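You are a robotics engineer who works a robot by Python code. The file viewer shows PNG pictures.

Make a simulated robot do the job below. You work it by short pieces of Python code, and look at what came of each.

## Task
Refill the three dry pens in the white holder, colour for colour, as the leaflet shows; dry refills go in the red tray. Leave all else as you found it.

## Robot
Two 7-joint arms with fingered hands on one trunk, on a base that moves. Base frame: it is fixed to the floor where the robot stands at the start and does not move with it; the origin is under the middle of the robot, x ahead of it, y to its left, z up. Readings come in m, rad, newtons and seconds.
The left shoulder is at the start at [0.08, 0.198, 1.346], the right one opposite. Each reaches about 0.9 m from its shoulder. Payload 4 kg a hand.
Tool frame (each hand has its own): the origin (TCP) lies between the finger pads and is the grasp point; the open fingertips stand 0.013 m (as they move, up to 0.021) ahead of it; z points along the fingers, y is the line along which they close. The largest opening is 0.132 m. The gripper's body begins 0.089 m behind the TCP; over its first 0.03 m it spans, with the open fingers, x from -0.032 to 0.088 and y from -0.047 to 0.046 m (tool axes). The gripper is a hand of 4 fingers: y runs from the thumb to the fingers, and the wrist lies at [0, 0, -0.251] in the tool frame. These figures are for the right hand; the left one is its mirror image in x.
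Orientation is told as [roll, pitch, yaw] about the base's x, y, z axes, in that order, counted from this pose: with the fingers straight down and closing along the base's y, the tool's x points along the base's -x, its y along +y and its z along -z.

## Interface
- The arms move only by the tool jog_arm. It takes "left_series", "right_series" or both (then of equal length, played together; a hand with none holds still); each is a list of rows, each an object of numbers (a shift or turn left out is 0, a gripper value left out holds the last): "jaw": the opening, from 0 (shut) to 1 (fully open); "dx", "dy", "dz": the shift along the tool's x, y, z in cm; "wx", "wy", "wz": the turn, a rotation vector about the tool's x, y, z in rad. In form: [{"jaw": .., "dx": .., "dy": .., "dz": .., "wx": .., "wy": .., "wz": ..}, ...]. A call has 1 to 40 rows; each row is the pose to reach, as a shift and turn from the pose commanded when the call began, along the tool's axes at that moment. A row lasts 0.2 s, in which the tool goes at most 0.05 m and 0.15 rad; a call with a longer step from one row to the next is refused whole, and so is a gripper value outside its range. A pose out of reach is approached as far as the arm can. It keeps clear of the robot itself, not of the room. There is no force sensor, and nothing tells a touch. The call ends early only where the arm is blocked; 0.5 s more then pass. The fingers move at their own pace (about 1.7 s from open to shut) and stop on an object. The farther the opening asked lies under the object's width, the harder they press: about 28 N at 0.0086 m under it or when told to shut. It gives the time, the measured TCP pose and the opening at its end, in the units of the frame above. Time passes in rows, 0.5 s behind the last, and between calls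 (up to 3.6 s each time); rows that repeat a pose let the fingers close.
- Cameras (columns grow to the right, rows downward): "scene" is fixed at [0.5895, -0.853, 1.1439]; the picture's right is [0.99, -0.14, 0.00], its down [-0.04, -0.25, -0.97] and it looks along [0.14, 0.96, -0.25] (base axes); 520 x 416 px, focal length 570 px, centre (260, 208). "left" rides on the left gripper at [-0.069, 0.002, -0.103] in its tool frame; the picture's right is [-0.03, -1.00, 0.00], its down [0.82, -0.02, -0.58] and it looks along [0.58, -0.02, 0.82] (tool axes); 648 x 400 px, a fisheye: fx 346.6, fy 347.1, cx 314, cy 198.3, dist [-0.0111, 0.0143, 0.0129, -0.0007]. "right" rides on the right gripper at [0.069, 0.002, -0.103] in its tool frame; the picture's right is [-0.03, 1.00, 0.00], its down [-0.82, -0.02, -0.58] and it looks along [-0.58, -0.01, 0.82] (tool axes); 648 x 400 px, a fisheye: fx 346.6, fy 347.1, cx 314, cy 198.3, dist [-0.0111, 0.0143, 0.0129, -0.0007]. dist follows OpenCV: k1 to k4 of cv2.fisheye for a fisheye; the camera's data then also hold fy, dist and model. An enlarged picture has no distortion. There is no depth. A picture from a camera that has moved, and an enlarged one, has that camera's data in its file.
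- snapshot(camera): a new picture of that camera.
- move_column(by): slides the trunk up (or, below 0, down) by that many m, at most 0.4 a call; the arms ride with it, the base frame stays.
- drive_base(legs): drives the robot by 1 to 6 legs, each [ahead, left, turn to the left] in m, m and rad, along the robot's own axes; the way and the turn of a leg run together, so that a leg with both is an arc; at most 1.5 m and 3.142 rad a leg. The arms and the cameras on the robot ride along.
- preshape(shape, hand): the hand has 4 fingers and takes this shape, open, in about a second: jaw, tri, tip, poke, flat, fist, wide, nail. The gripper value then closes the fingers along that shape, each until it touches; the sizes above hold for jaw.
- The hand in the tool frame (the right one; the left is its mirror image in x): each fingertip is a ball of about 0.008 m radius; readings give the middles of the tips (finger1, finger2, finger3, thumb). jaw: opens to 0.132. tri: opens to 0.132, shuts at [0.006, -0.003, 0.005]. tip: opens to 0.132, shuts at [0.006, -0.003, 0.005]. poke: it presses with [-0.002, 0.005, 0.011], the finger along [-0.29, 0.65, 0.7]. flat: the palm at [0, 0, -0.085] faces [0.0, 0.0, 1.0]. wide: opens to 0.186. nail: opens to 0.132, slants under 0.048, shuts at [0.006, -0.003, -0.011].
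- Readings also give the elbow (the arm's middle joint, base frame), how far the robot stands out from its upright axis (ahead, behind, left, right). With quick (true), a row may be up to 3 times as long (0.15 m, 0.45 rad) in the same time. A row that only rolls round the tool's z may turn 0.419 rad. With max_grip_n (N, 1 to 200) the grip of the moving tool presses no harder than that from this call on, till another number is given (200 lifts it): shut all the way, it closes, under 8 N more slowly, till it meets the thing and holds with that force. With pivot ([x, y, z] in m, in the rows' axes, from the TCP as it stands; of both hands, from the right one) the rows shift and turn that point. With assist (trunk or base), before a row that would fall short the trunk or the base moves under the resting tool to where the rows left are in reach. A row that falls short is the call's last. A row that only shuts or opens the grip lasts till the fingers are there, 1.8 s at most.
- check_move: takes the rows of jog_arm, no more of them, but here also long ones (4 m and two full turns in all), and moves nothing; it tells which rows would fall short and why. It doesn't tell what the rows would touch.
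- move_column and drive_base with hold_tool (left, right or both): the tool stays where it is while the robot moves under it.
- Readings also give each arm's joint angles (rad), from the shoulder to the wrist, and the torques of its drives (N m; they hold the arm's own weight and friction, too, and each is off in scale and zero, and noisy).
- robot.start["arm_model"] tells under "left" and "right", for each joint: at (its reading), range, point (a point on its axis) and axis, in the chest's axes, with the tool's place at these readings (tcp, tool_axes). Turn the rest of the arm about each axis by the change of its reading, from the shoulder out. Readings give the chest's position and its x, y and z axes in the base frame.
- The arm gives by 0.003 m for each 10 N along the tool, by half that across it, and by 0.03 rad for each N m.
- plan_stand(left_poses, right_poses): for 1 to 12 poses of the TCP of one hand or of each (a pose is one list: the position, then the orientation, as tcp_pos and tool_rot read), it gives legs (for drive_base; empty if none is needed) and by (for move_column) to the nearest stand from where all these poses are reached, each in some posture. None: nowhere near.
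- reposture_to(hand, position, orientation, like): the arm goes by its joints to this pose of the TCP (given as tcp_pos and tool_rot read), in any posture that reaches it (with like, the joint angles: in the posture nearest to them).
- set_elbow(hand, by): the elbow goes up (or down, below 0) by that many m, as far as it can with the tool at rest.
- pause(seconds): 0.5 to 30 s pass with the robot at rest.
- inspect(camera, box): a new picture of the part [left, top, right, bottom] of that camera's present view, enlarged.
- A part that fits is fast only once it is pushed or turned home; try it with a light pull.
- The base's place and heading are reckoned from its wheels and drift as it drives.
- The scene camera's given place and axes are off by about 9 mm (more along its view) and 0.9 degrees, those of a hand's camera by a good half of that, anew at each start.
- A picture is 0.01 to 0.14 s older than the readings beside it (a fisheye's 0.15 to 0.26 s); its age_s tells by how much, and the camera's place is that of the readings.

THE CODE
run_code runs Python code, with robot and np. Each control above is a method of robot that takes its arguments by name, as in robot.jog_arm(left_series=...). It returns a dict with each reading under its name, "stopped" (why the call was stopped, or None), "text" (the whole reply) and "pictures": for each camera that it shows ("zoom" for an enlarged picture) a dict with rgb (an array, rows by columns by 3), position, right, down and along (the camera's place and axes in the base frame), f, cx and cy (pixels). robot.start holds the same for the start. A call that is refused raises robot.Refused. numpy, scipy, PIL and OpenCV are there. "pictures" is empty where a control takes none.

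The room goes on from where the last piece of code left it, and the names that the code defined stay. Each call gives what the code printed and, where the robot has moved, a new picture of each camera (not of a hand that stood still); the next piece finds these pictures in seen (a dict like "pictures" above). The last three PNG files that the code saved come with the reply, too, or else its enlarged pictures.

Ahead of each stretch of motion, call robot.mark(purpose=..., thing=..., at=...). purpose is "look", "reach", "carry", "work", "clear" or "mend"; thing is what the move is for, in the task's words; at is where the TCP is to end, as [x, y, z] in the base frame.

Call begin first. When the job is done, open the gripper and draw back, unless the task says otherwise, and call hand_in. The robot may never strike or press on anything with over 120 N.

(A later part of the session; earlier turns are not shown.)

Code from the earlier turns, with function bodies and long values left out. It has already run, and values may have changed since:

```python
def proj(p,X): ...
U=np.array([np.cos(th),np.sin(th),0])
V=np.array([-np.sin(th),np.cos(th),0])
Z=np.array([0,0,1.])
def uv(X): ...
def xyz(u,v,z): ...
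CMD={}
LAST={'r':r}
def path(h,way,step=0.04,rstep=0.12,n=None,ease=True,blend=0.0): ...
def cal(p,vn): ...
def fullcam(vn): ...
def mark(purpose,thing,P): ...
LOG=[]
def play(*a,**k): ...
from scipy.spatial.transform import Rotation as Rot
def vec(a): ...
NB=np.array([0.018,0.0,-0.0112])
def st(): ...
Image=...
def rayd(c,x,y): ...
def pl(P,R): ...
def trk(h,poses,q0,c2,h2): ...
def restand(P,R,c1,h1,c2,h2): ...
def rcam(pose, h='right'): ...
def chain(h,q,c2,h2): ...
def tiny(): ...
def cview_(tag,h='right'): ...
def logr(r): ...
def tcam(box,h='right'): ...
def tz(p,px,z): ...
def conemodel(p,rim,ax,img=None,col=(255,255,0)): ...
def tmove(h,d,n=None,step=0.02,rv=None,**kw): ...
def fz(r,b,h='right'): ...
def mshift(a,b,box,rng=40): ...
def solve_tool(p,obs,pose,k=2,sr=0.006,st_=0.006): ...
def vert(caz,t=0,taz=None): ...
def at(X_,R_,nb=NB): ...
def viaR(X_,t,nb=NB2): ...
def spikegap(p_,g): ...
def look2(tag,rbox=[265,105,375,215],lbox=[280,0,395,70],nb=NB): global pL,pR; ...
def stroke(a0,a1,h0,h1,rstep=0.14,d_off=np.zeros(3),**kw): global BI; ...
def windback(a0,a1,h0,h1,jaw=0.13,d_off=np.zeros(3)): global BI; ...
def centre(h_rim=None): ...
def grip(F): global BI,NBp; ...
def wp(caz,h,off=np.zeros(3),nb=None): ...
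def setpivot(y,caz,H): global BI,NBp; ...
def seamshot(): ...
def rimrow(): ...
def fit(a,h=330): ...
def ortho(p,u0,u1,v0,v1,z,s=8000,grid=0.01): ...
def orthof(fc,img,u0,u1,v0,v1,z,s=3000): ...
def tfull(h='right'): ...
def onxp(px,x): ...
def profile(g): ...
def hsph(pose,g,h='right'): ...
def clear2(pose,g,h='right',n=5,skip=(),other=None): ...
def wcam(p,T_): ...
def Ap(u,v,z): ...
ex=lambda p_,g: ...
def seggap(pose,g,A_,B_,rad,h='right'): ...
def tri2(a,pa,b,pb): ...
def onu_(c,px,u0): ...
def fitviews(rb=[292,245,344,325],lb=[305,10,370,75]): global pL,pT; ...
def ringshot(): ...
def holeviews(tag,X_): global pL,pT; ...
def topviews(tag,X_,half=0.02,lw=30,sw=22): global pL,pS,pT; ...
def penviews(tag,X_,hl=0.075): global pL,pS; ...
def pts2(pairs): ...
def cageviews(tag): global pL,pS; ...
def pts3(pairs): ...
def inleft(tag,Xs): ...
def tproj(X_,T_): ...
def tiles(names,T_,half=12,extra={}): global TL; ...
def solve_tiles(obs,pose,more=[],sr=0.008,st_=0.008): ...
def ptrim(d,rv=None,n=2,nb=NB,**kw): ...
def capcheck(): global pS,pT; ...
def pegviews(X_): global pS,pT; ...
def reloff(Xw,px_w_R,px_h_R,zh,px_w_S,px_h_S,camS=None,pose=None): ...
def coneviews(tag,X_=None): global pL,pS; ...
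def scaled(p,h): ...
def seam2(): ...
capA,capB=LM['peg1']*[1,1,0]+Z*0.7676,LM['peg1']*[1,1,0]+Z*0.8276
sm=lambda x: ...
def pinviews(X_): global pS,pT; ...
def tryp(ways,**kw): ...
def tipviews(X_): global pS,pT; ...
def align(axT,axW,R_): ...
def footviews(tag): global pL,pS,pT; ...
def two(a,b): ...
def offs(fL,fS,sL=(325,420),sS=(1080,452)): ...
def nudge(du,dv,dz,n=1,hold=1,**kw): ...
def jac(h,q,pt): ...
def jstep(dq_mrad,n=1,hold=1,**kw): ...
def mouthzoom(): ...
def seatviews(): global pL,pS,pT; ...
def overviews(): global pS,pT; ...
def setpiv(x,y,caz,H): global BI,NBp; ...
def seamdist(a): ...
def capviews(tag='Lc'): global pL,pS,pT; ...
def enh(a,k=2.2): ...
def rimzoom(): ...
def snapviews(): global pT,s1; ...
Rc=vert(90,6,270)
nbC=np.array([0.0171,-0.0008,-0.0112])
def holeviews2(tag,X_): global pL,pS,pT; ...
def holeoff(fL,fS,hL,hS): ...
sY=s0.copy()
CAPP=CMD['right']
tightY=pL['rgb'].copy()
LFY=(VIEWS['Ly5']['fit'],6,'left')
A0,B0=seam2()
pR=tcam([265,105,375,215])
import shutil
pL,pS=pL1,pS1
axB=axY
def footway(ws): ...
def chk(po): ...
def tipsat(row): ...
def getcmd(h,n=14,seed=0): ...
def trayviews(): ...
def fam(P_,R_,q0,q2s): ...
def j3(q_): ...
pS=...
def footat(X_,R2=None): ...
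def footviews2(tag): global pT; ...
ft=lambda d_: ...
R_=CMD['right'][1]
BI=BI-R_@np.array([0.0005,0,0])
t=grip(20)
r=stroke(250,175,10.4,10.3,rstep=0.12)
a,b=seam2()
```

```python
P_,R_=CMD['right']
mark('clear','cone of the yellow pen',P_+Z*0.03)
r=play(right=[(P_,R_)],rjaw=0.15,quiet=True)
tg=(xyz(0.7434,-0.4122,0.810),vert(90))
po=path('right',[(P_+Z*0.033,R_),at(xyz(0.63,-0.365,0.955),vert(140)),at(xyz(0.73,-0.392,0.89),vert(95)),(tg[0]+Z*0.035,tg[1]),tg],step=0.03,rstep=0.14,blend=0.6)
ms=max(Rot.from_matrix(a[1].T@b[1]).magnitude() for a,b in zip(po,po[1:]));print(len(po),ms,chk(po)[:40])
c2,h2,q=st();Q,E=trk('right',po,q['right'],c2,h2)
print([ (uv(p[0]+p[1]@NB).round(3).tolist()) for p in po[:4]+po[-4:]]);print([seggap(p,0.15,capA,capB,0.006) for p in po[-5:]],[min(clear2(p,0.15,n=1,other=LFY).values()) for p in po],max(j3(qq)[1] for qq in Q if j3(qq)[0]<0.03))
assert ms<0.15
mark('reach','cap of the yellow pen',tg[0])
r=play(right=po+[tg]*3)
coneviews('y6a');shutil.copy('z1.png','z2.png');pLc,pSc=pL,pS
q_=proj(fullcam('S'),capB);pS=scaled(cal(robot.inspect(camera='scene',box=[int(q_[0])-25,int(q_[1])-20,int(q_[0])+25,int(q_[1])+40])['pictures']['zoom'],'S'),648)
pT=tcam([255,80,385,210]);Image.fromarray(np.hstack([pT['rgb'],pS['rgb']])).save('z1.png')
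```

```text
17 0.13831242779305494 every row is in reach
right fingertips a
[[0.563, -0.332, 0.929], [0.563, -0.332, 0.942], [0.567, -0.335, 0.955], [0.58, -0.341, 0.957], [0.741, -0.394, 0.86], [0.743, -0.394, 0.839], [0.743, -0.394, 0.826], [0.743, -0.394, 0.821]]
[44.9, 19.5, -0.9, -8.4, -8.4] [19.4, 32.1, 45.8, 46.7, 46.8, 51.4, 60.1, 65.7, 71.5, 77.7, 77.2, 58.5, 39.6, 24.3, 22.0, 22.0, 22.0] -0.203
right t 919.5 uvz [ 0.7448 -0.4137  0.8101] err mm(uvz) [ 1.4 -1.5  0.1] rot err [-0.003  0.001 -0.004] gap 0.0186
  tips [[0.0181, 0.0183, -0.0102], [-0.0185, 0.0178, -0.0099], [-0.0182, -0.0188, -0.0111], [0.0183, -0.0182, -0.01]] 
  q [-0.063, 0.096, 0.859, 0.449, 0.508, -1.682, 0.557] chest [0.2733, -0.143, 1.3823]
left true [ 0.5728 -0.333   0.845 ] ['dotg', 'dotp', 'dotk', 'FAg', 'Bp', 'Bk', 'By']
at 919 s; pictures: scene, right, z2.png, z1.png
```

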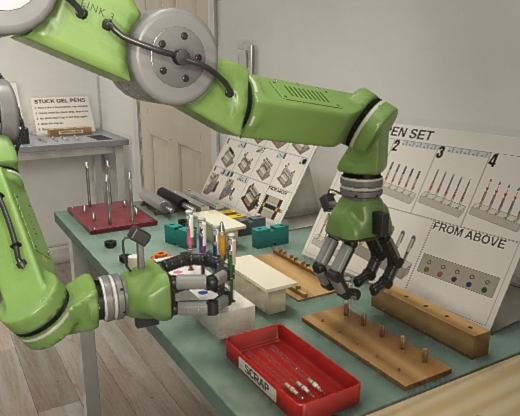

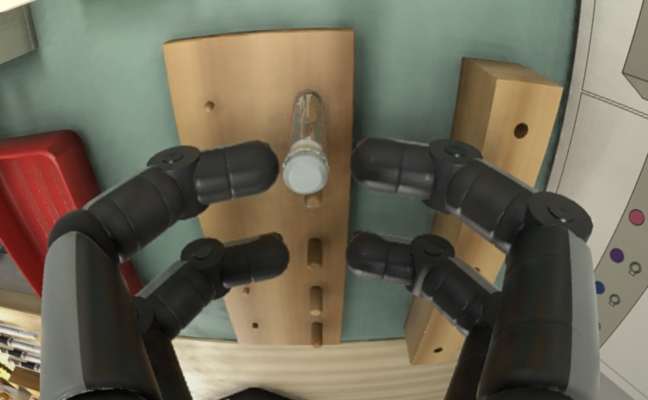

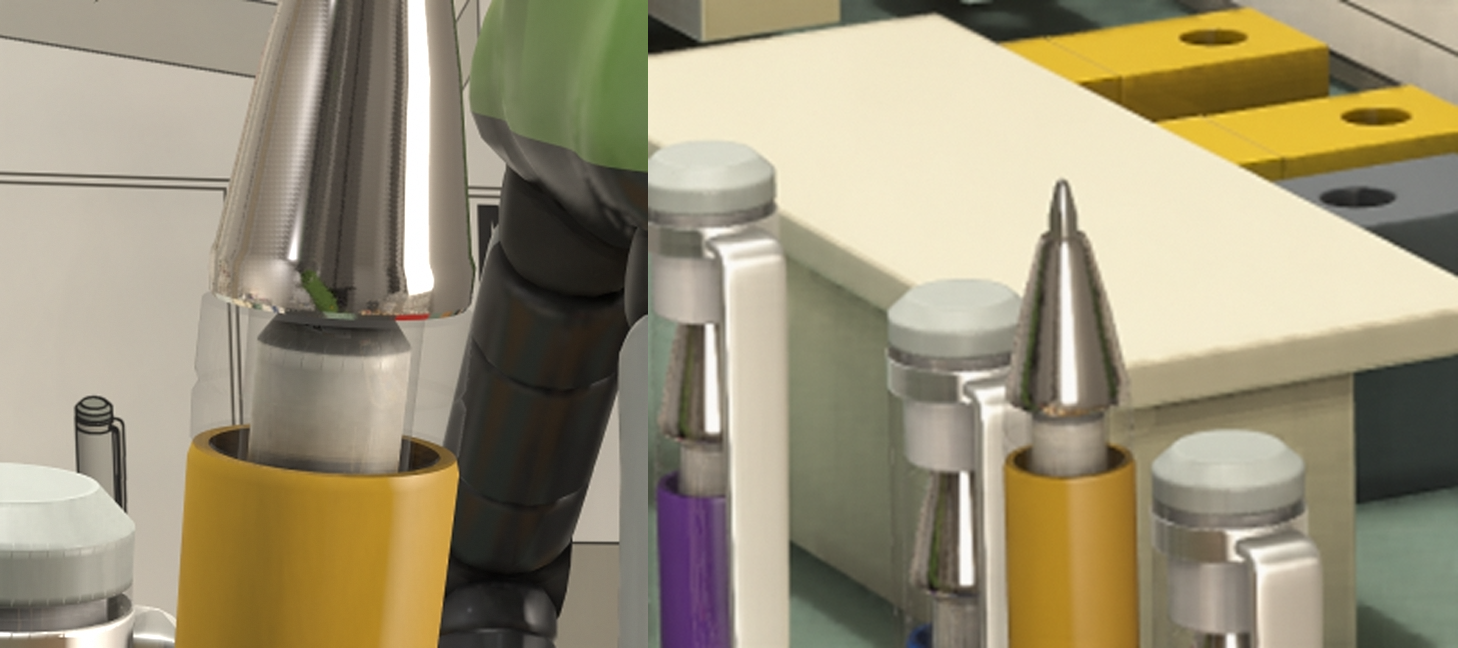

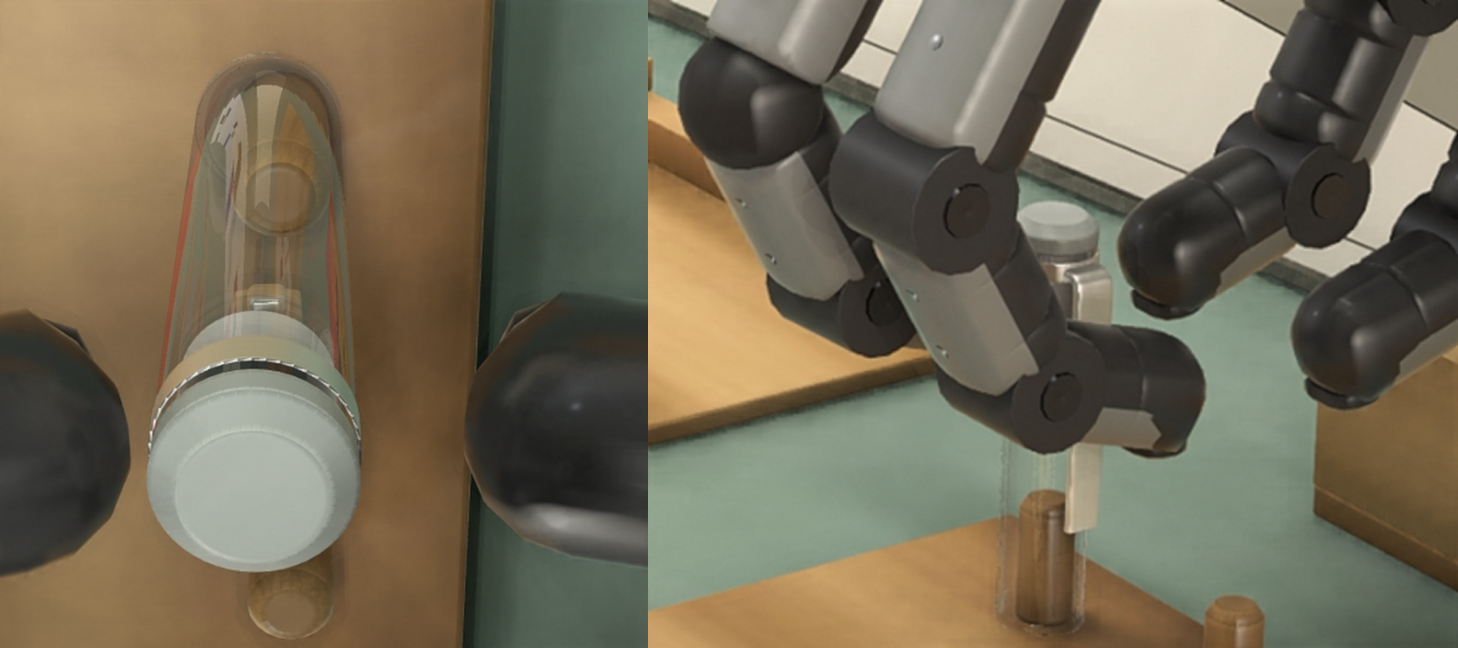

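```python
for z in(-0.0175,-0.019): print((tz(pT,(254,497),z)*1000).round(1),(tz(pT,(271,115),z+0.060)*1000).round(1))
def seamY(a):
    a=a.astype(float);red=(a[:,:,0]-a[:,:,1]-70).clip(0,None)*(a[:,:,2]<70)*(a[:,:,1]<70);red[:250]=0;red[340:]=0;red[:,:330]=0;red[:,460:]=0
    yy,xx=np.mgrid[:a.shape[0],:a.shape[1]];ry=(red*yy).sum()/red.sum();rx=(red*xx).sum()/red.sum()
    cx=int(rx-35);g=(a[:,:,0]-a[:,:,2])[450:495,cx-8:cx+8].mean(1);gr=np.gradient(g);gi=(gr-0.3*gr.max()).clip(0,None);sy=(gi*np.arange(450,495)).sum()/gi.sum()
    return round(ry,2),round(rx,1),round(sy,2),round(sy-ry,2)
print('now',seamY(pLc['rgb']),'factory',seamY(tightY),seamY(A0))
pL,pS=pLc,pSc
Xsl,e=two((323,451),(1070,460));Xsh,e2=two((341,304),(1067,398));print(uv(Xsl),e,uv(Xsh),e2)
o,d=rayd(pS,1063-648,181);t=((Xsh-o)@V)/(d@V);TIP=o+d*t;print('tip',uv(TIP))
```

```text
[ 17.8  -2.9 -17.5] [19.6 -2.6 42.5]
[ 18.8  -2.8 -19. ] [20.2 -2.5 41. ]
now (np.float64(317.03), np.float64(410.6), np.float64(475.28), np.float64(158.25)) factory (np.float64(304.67), np.float64(373.9), np.float64(466.05), np.float64(161.38)) (np.float64(312.94), np.float64(401.7), np.float64(472.67), np.float64(159.73))
[ 0.5656 -0.3343  0.9089] 0.63 [ 0.5653 -0.3344  0.9139] 0.49
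tip [ 0.5653 -0.3344  0.9309]
at 919 s; pictures: none, as the robot has not moved
```

```python
ptrim([0.6,-2.1,0],n=1,quiet=True)
t=grip(8)
pT=tcam([255,80,385,210]);Image.fromarray(pT['rgb']).save('z1.png')
```

```text
tips [[17.8, 10.9, -10.5], [-18.0, 5.9, -12.2], [-18.1, -6.6, -12.1], [17.5, -12.8, -11.5]]
at 922 s; pictures: scene, right, z1.png
```

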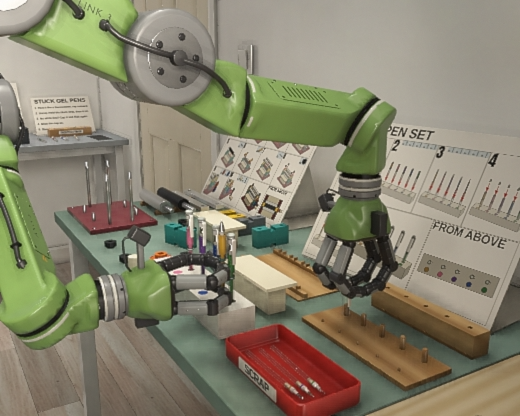

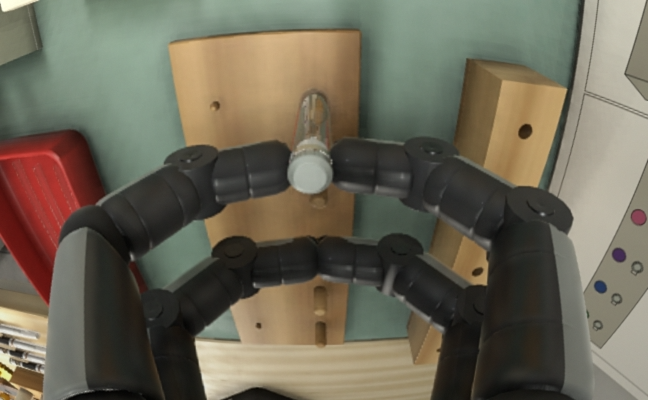

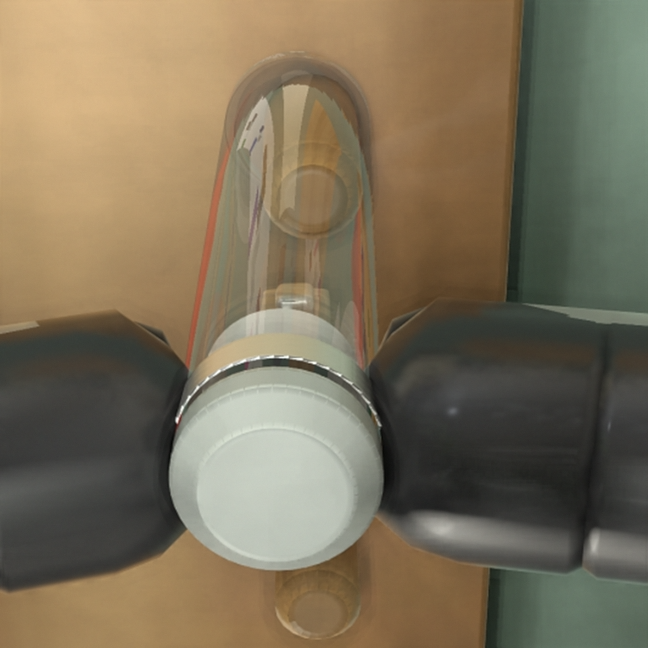

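```python
P_,R_=CMD['right']
po=[(P_+Z*d,R_) for d in(0.003,0.010,0.020,0.030,0.036)]
mark('carry','cap of the yellow pen',po[-1][0])
r=play(right=po+[po[-1]]*2)
q_=proj(fullcam('S'),capB);pS=scaled(cal(robot.inspect(camera='scene',box=[int(q_[0])-25,int(q_[1])-25,int(q_[0])+25,int(q_[1])+40])['pictures']['zoom'],'S'),648)
pT=tcam([255,80,385,210]);Image.fromarray(np.hstack([pT['rgb'],pS['rgb']])).save('z1.png')
```

```text
right t 923.9 uvz [ 0.7424 -0.4114  0.8459] err mm(uvz) [ 1.1  0.2 -0.1] rot err [-0.003  0.001 -0.004] gap 0.0044
  tips [[0.0183, 0.0103, -0.0105], [-0.018, 0.0059, -0.0122], [-0.0181, -0.0066, -0.0121], [0.0175, -0.0128, -0.0115]] 
  q [-0.065, 0.019, 0.998, 0.475, 0.562, -1.803, 0.613] chest [0.2732, -0.143, 1.3823]
at 924 s; pictures: scene, right, z1.png
```

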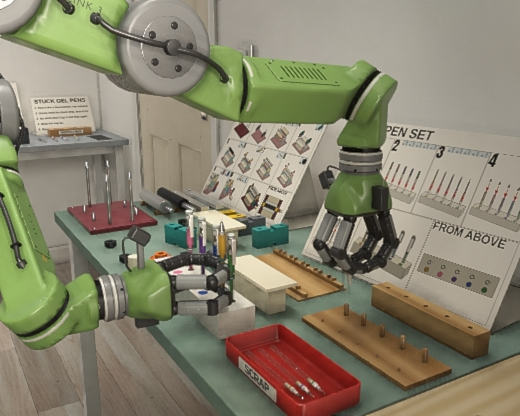

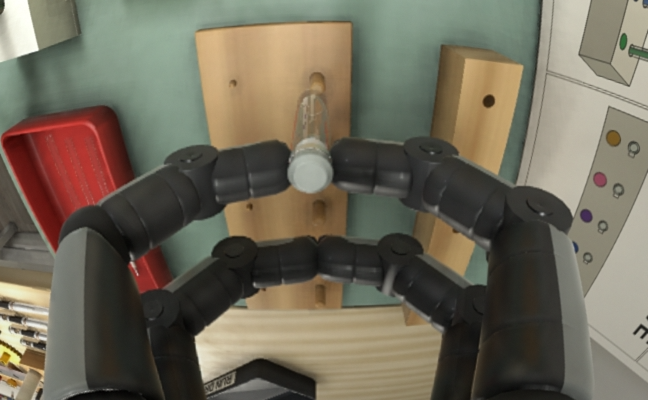

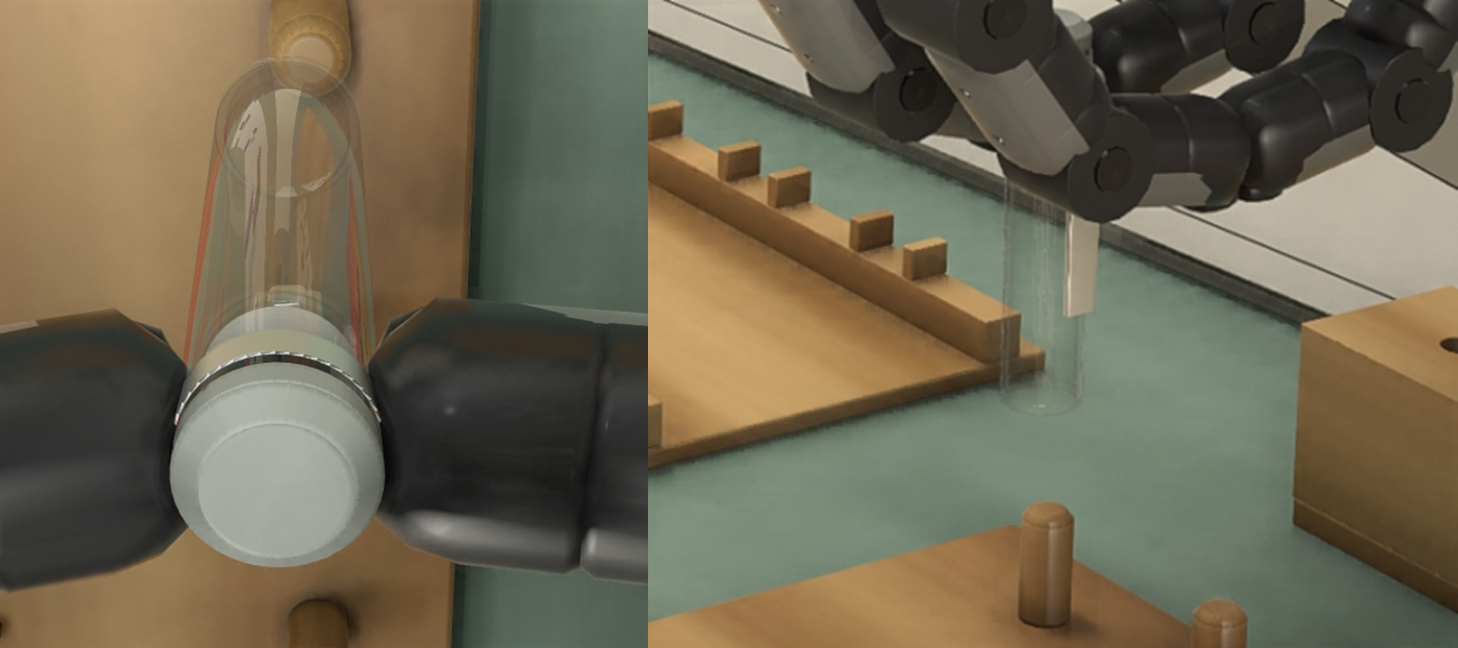

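```python
rimT=tz(pT,(288,127),0.042);topT=tz(pT,(277,488),-0.018);print((rimT*1000).round(1),(topT*1000).round(1))
axT=(rimT-topT)/np.linalg.norm(rimT-topT);Rk=align(axT,-axB,vert(90));print(np.degrees(Rot.from_matrix(Rk@vert(90).T).magnitude()))
BIc=vec([0.9,0.0,0.3])/1000
rimat=lambda X_:(X_-BIc-Rk@rimT,Rk)
hov=rimat(TIP+axB*0.004);P_,R_=CMD['right']
po=path('right',[(P_+vec([-0.01,0.003,0.05]),R_),rimat(xyz(0.64,-0.37,0.94)),rimat(TIP+vec([0.016,-0.012,0.02])),rimat(TIP+axB*0.012),hov],step=0.028,rstep=0.14,blend=0.5)
c2,h2,q=st();Q,E=trk('right',po,q['right'],c2,h2);print(len(po),chk(po)[:40],Q[-1].round(2),max(j3(qq)[1] for qq in Q if j3(qq)[0]<0.03))
print([uv(p[0]+p[1]@rimT).round(3).tolist() for p in po])
mark('carry','cap of the yellow pen',hov[0])
r=play(right=po+[hov]*3)
capviews('y6b')
```

```text
[18.7 -1.1 42. ] [ 18.7  -1.5 -18. ]
0.2482189948370236
13 every row is in reach
right fingertips a [-0.29 -0.95  1.62  1.18  0.88 -2.36  1.15] -0.202
[[0.739, -0.393, 0.809], [0.736, -0.392, 0.824], [0.731, -0.39, 0.847], [0.716, -0.387, 0.867], [0.697, -0.383, 0.885], [0.679, -0.379, 0.902], [0.66, -0.375, 0.92], [0.641, -0.37, 0.936], [0.618, -0.361, 0.944], [0.594, -0.352, 0.948], [0.574, -0.341, 0.947], [0.565, -0.335, 0.939], [0.564, -0.334, 0.935]]
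right t 927.6 uvz [ 0.5664 -0.353   0.9776] err mm(uvz) [1.1 0.1 1. ] rot err [-0.001  0.002 -0.004] gap 0.004
  tips [[0.0179, 0.0112, -0.0109], [-0.018, 0.0059, -0.0122], [-0.0181, -0.0066, -0.0121], [0.018, -0.0132, -0.0097]] 
  q [-0.29, -0.953, 1.648, 1.159, 0.871, -2.349, 1.147] chest [0.2719, -0.1432, 1.3833]
at 928 s; pictures: scene, right, z1.png
```

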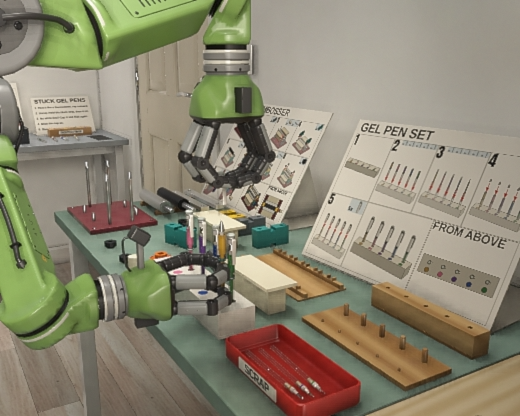

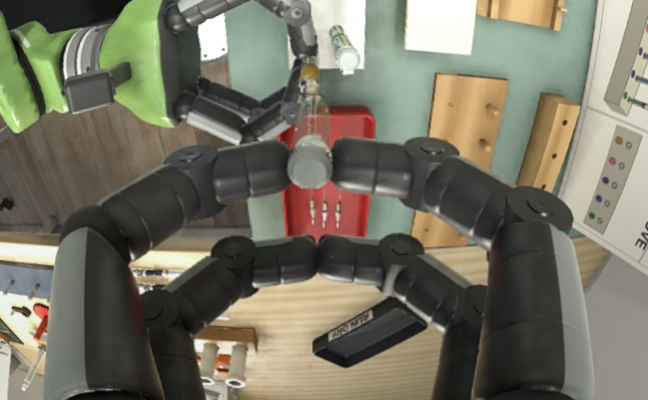

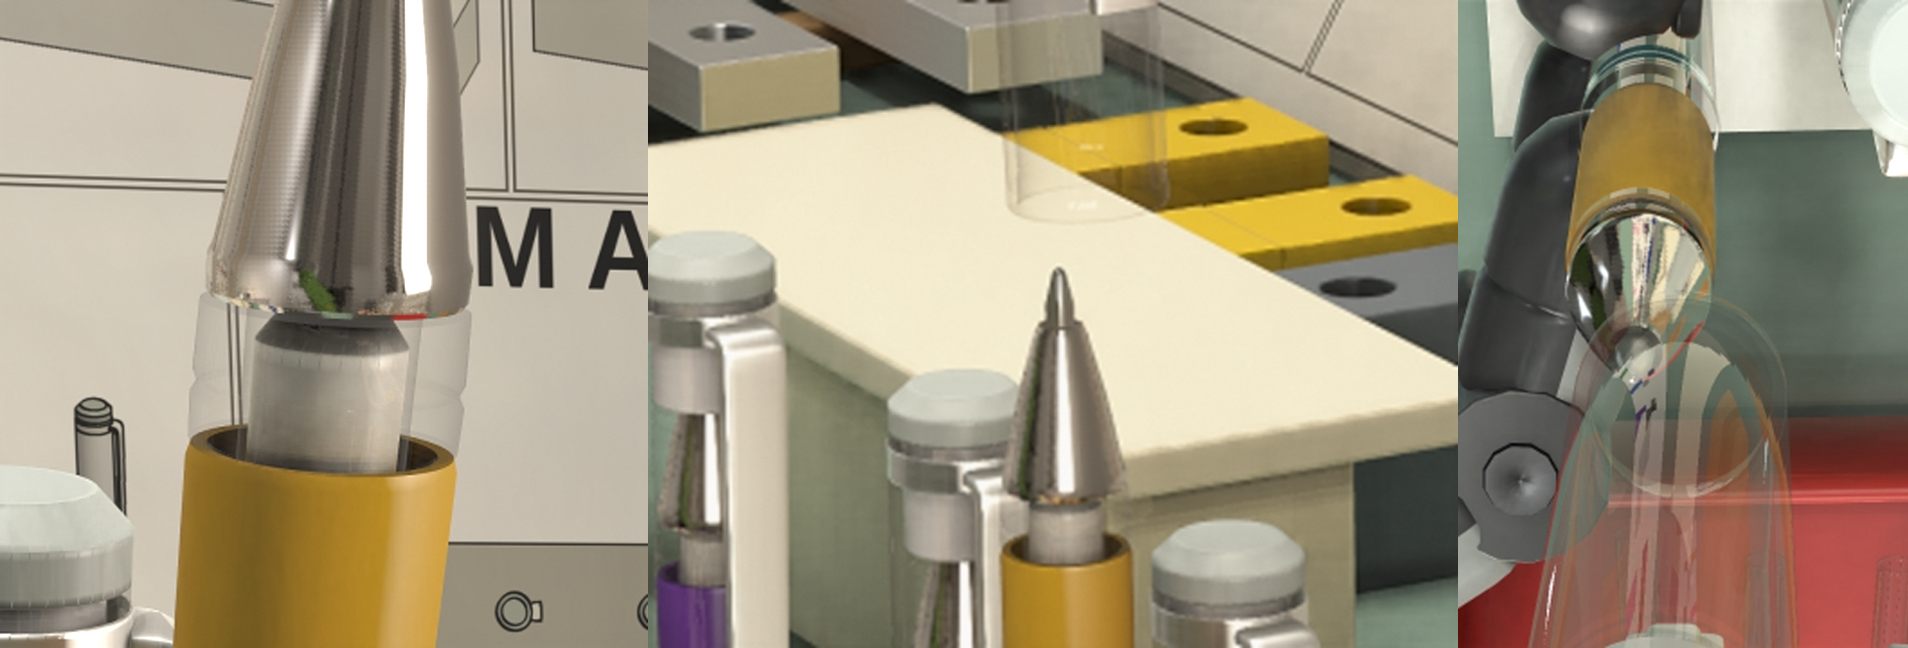

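```python
x=reloff(Xsh,(282,272),(323,397),0.042,(1064-648,487),(1089-648,200))
print(np.round([(x-axB*x[2])@U*1e3,(x-axB*x[2])@V*1e3],2))
pT2=tcam([255,80,385,210]);Image.fromarray(pT2['rgb']).save('z1.png')
```

```text
held in tool [18.5 -0.3 42. ] held minus target uvz [ 2.47 -0.5  22.65] res 0.18
[ 2.74 -0.51]
at 928 s; pictures: z1.png
```

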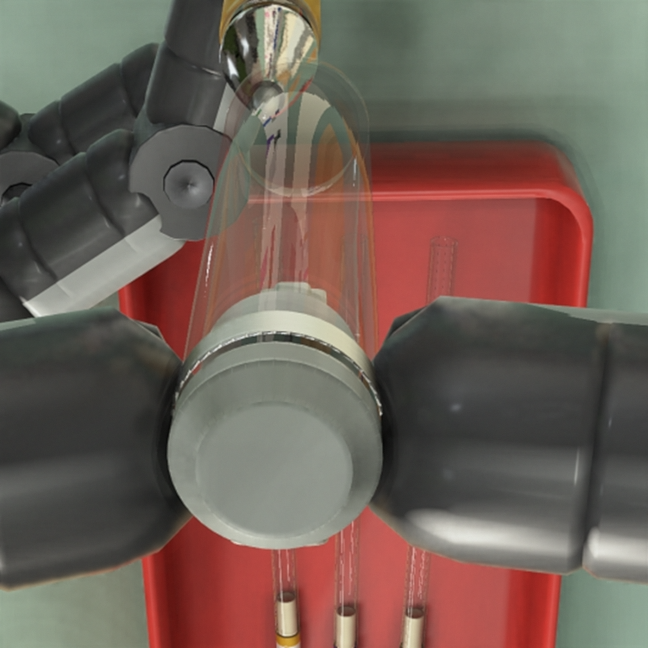

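```python
rimT=tz(pT,(323,397),0.042);topT=tz(pT2,(275,468),-0.018);print((rimT*1000).round(1),(topT*1000).round(1))
axT=(rimT-topT)/np.linalg.norm(rimT-topT);P_,R_=CMD['right'];Rk=align(axT,-axB,R_)
W0=P_+R_@rimT+vec([-2.6,0.5,0])/1000
po=[(W0-axB*d-Rk@rimT,Rk) for d in (0.002,0.007,0.014,0.019)]
mark('work','cap of the yellow pen',po[-1][0])
r=play(right=po+[po[-1]]*2)
capviews('y6c');pT2=tcam([255,80,385,210]);Image.fromarray(pT2['rgb']).save('z2.png')
```

```text
[18.5 -0.3 42. ] [ 20.   -1.6 -18. ]
right t 929.3 uvz [ 0.563  -0.3537  0.9575] err mm(uvz) [-0.6 -0.   0.4] rot err [-0.003  0.001 -0.004] gap 0.004
  tips [[0.0179, 0.0112, -0.0109], [-0.018, 0.0059, -0.0122], [-0.0181, -0.0066, -0.0121], [0.018, -0.0132, -0.0097]] 
  q [-0.267, -0.937, 1.587, 1.161, 0.859, -2.288, 1.091] chest [0.2718, -0.1432, 1.3833]
at 929 s; pictures: scene, right, z1.png, z2.png
```

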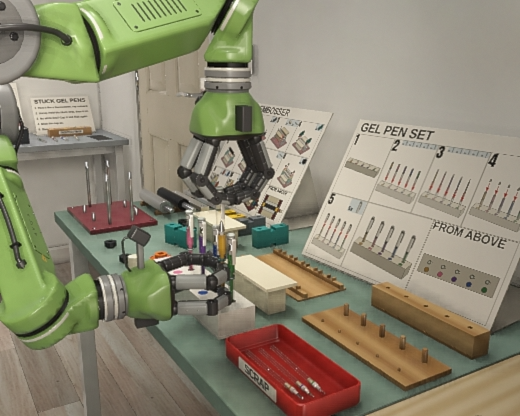

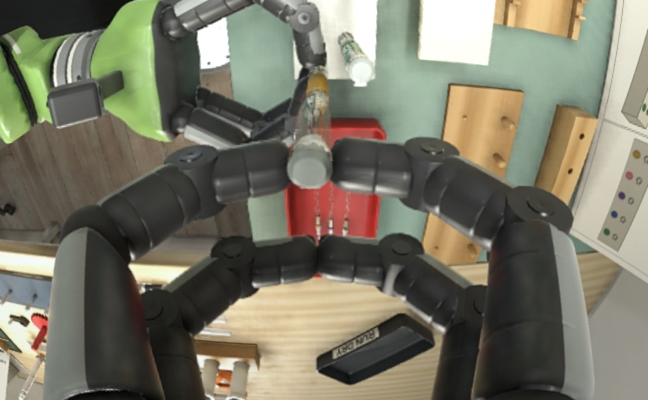

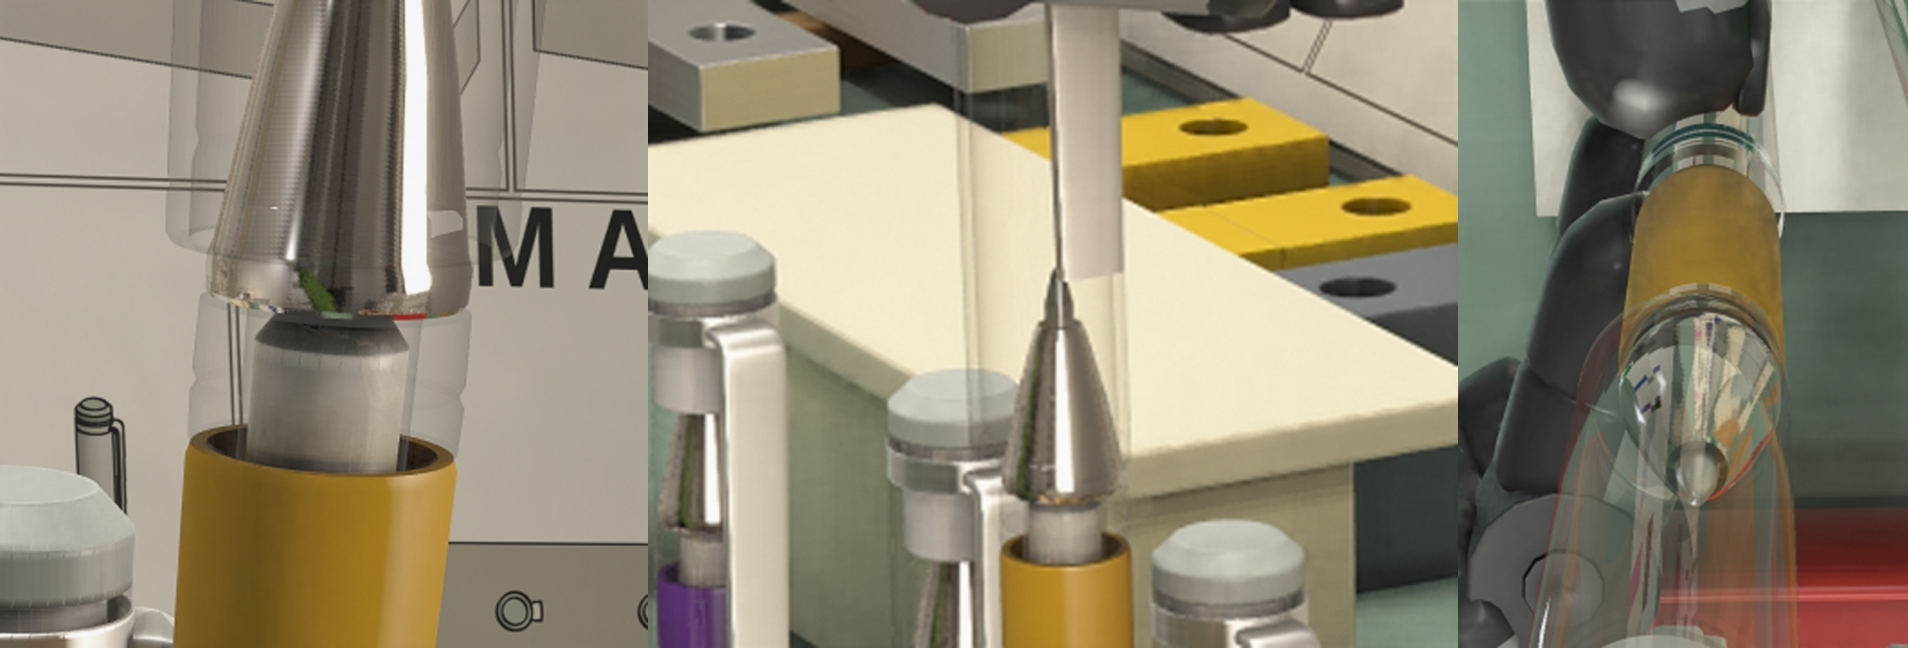

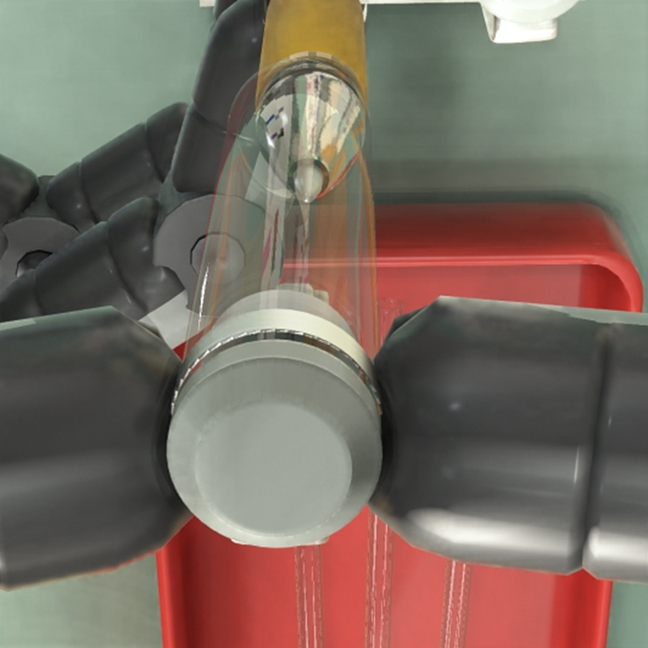

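```python
r=nudge(1.0,0,0,n=1,hold=3)
capviews('y6d')
```

```text
right t 930.6 uvz [ 0.565  -0.3535  0.9575] err mm(uvz) [0.4 0.2 0.4] rot err [-0.003  0.001 -0.004] gap 0.004
  tips [[0.0179, 0.0112, -0.0109], [-0.018, 0.0059, -0.0122], [-0.0181, -0.0066, -0.0121], [0.018, -0.0132, -0.0097]] 
  q [-0.267, -0.93, 1.585, 1.155, 0.857, -2.286, 1.089] chest [0.2718, -0.1432, 1.3833]
at 931 s; pictures: scene, z1.png
```

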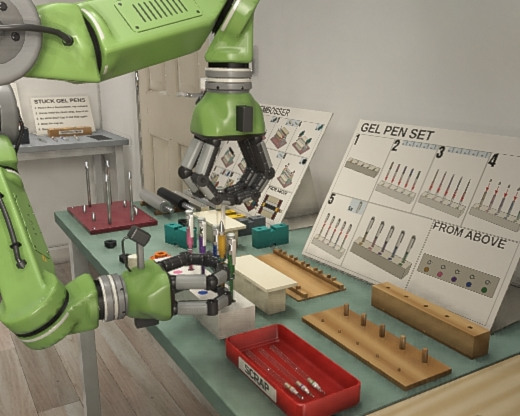

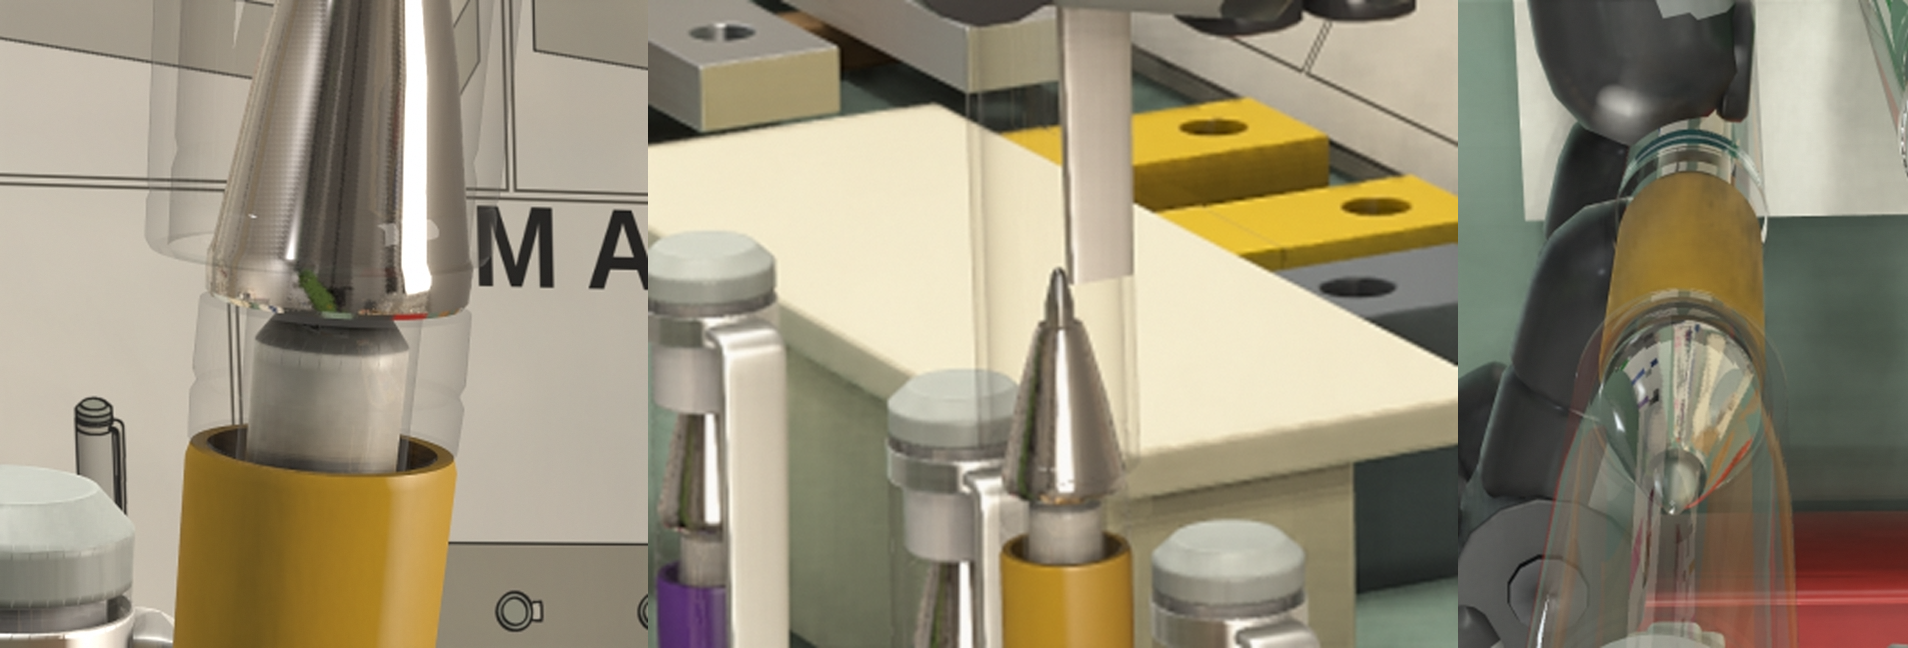

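```python
P_,R_=CMD['right'];a=P_+vec([0,-0.6,0])/1000;r0=LAST['r']
r=play(right=[(a,R_),(a-axB*0.002,R_),(a-axB*0.0045,R_)]+[(a-axB*0.0045,R_)]*2);print(fz(r,r0))
capviews('y6e')
```

```text
right t 932.1 uvz [ 0.5659 -0.3554  0.9534] err mm(uvz) [ 1.3 -1.1  0.8] rot err [-0.001  0.002 -0.004] gap 0.0044
  tips [[0.0179, 0.0112, -0.0109], [-0.018, 0.0059, -0.0122], [-0.0181, -0.0066, -0.0121], [0.018, -0.0126, -0.0112]] 
  q [-0.26, -0.923, 1.573, 1.154, 0.852, -2.274, 1.073] chest [0.2718, -0.1432, 1.3833]
[-0.26 -0.76 -1.29 -0.4  -0.1   0.03  0.04]
at 932 s; pictures: scene, right, left, z1.png
```

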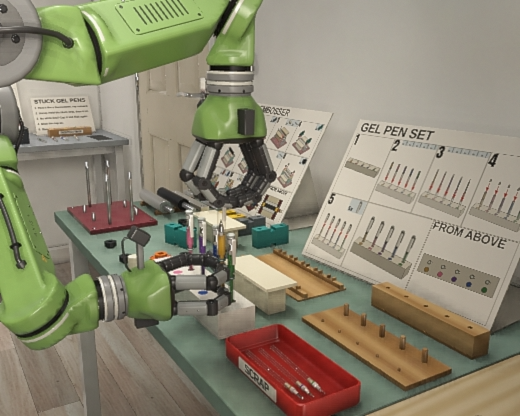

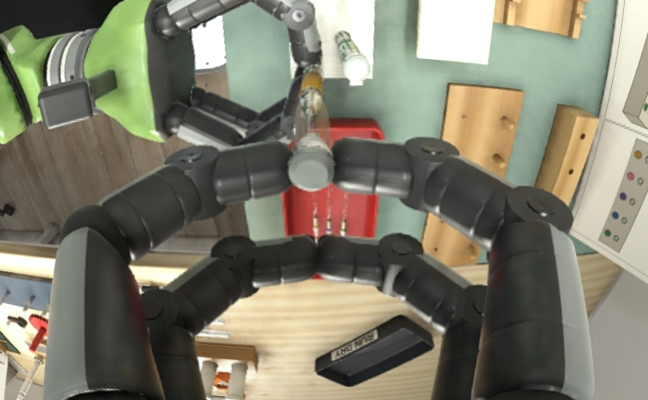

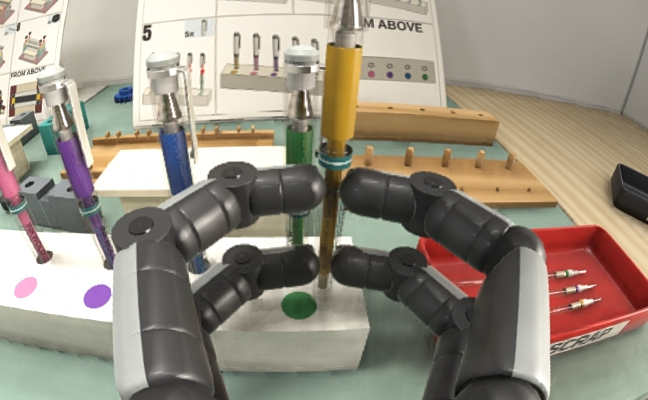

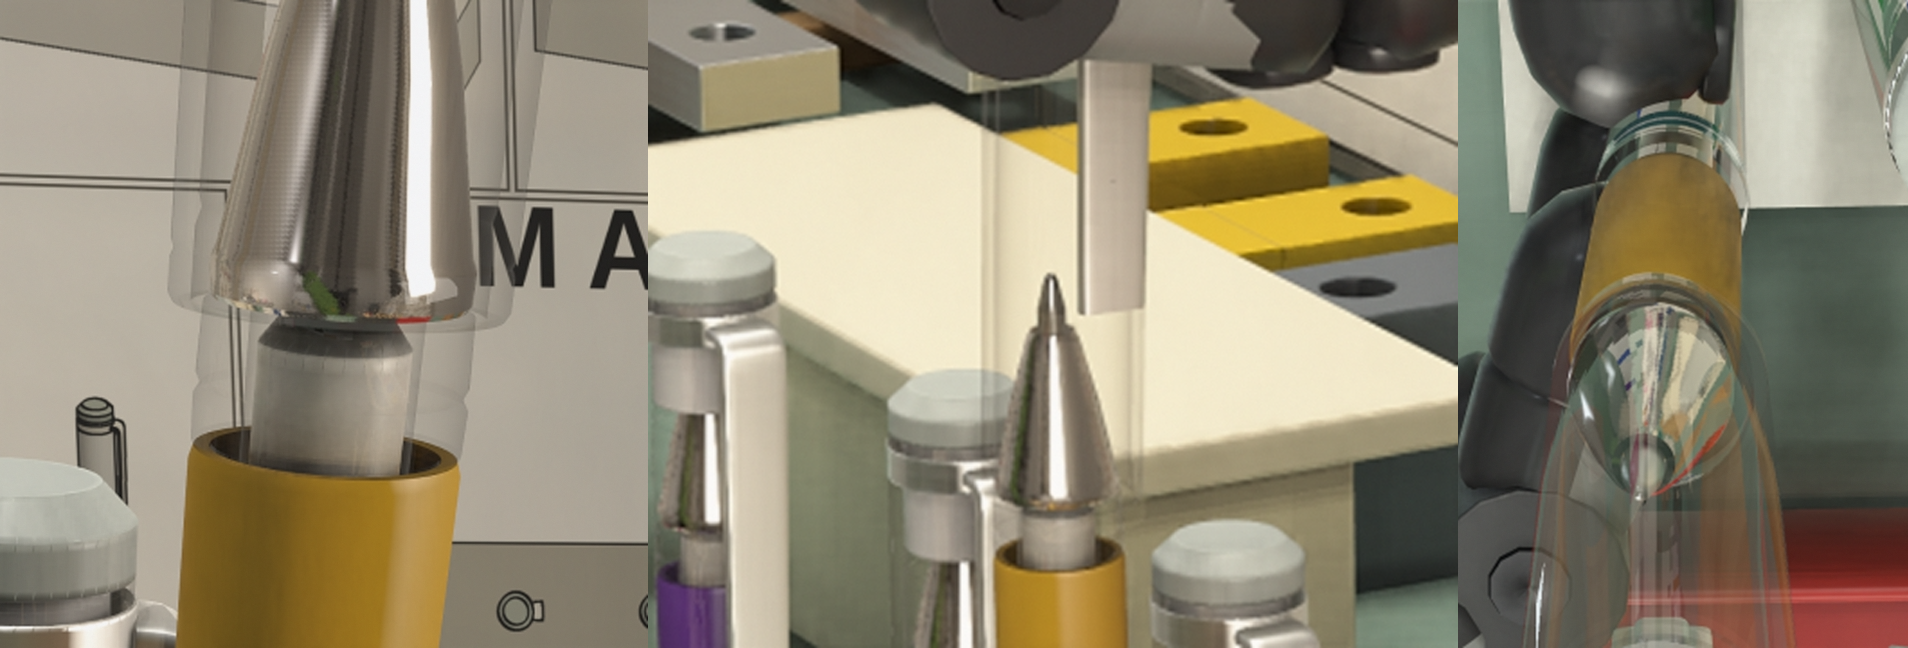

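```python
r=nudge(-1.2,0,0.5,n=1,hold=3);print(fz(r,r0))
capviews('y6f')
```

```text
right t 933.4 uvz [ 0.5648 -0.3546  0.9522] err mm(uvz) [ 1.4 -0.3 -0.9] rot err [-0.003  0.001 -0.004] gap 0.0048
  tips [[0.0179, 0.0112, -0.0109], [-0.018, 0.0059, -0.0122], [-0.0177, -0.0075, -0.0116], [0.0196, -0.0127, -0.0106]] 
  q [-0.264, -0.929, 1.573, 1.159, 0.848, -2.274, 1.075] chest [0.2718, -0.1432, 1.3833]
[-0.12 -0.08 -0.04  0.17  0.03  0.02  0.06]
at 933 s; pictures: scene, left, z1.png
```

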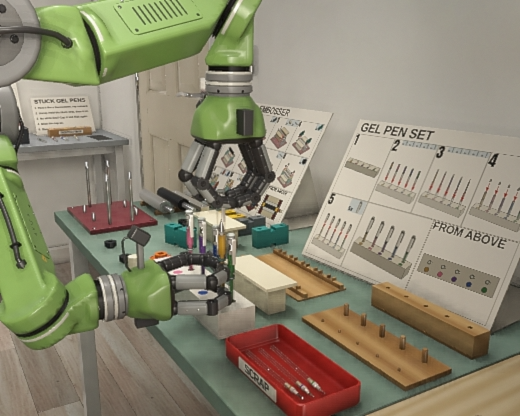

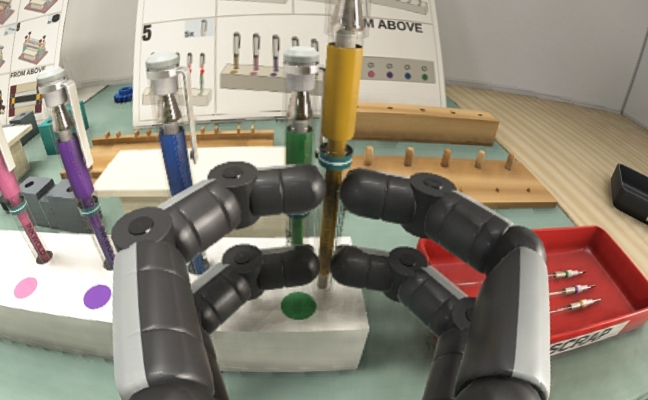

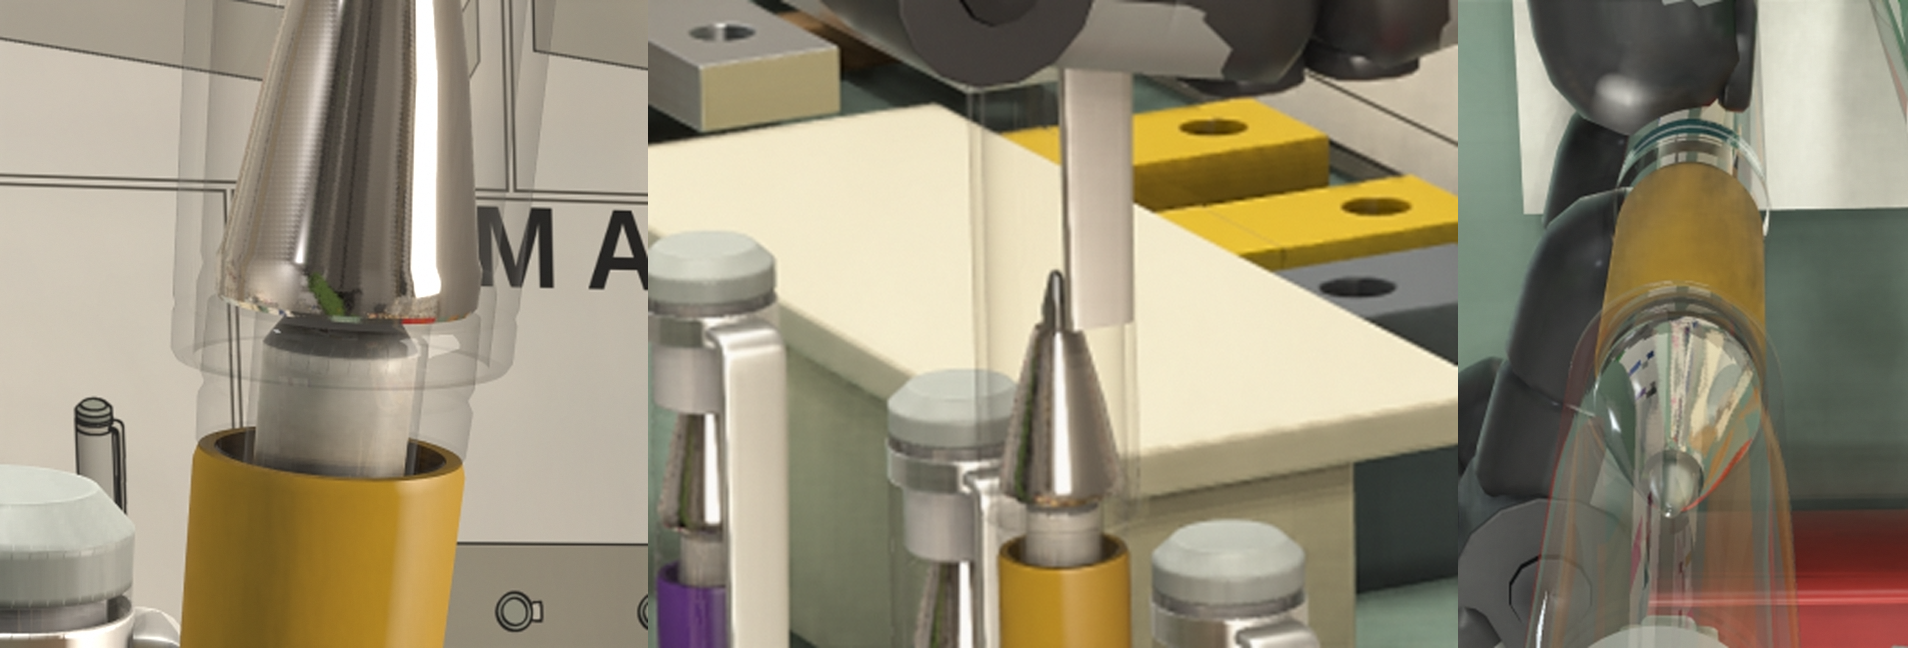

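```python
s0=sY
P_,R_=CMD['right'];r0=LAST['r']
po=[(P_-axB*d+vec([0.6,0,0])/1000*min(1,d/0.02),R_) for d in (0.002,0.005,0.009,0.014,0.019,0.024,0.028)]
mark('work','cap of the yellow pen',po[-1][0])
r=play(right=po+[po[-1]]*2);print(fz(r,r0),fz(r,r0,'left'))
snapviews()
```

```text
right t 935.7 uvz [ 0.5644 -0.3547  0.9252] err mm(uvz) [ 0.1 -0.4  0.1] rot err [-0.003  0.001 -0.004] gap 0.0048
  tips [[0.0179, 0.0112, -0.0109], [-0.018, 0.0059, -0.0122], [-0.0177, -0.0075, -0.0116], [0.0196, -0.0127, -0.0106]] 
  q [-0.264, -0.888, 1.485, 1.15, 0.791, -2.183, 1.018] chest [0.2718, -0.1432, 1.3833]
[-0.32  0.22 -0.19 -0.01  0.1   0.08 -0.05] [-0.27  0.38  0.45  0.01 -0.18 -0.08 -0.07]
at 936 s; pictures: scene, right, z1.png
```

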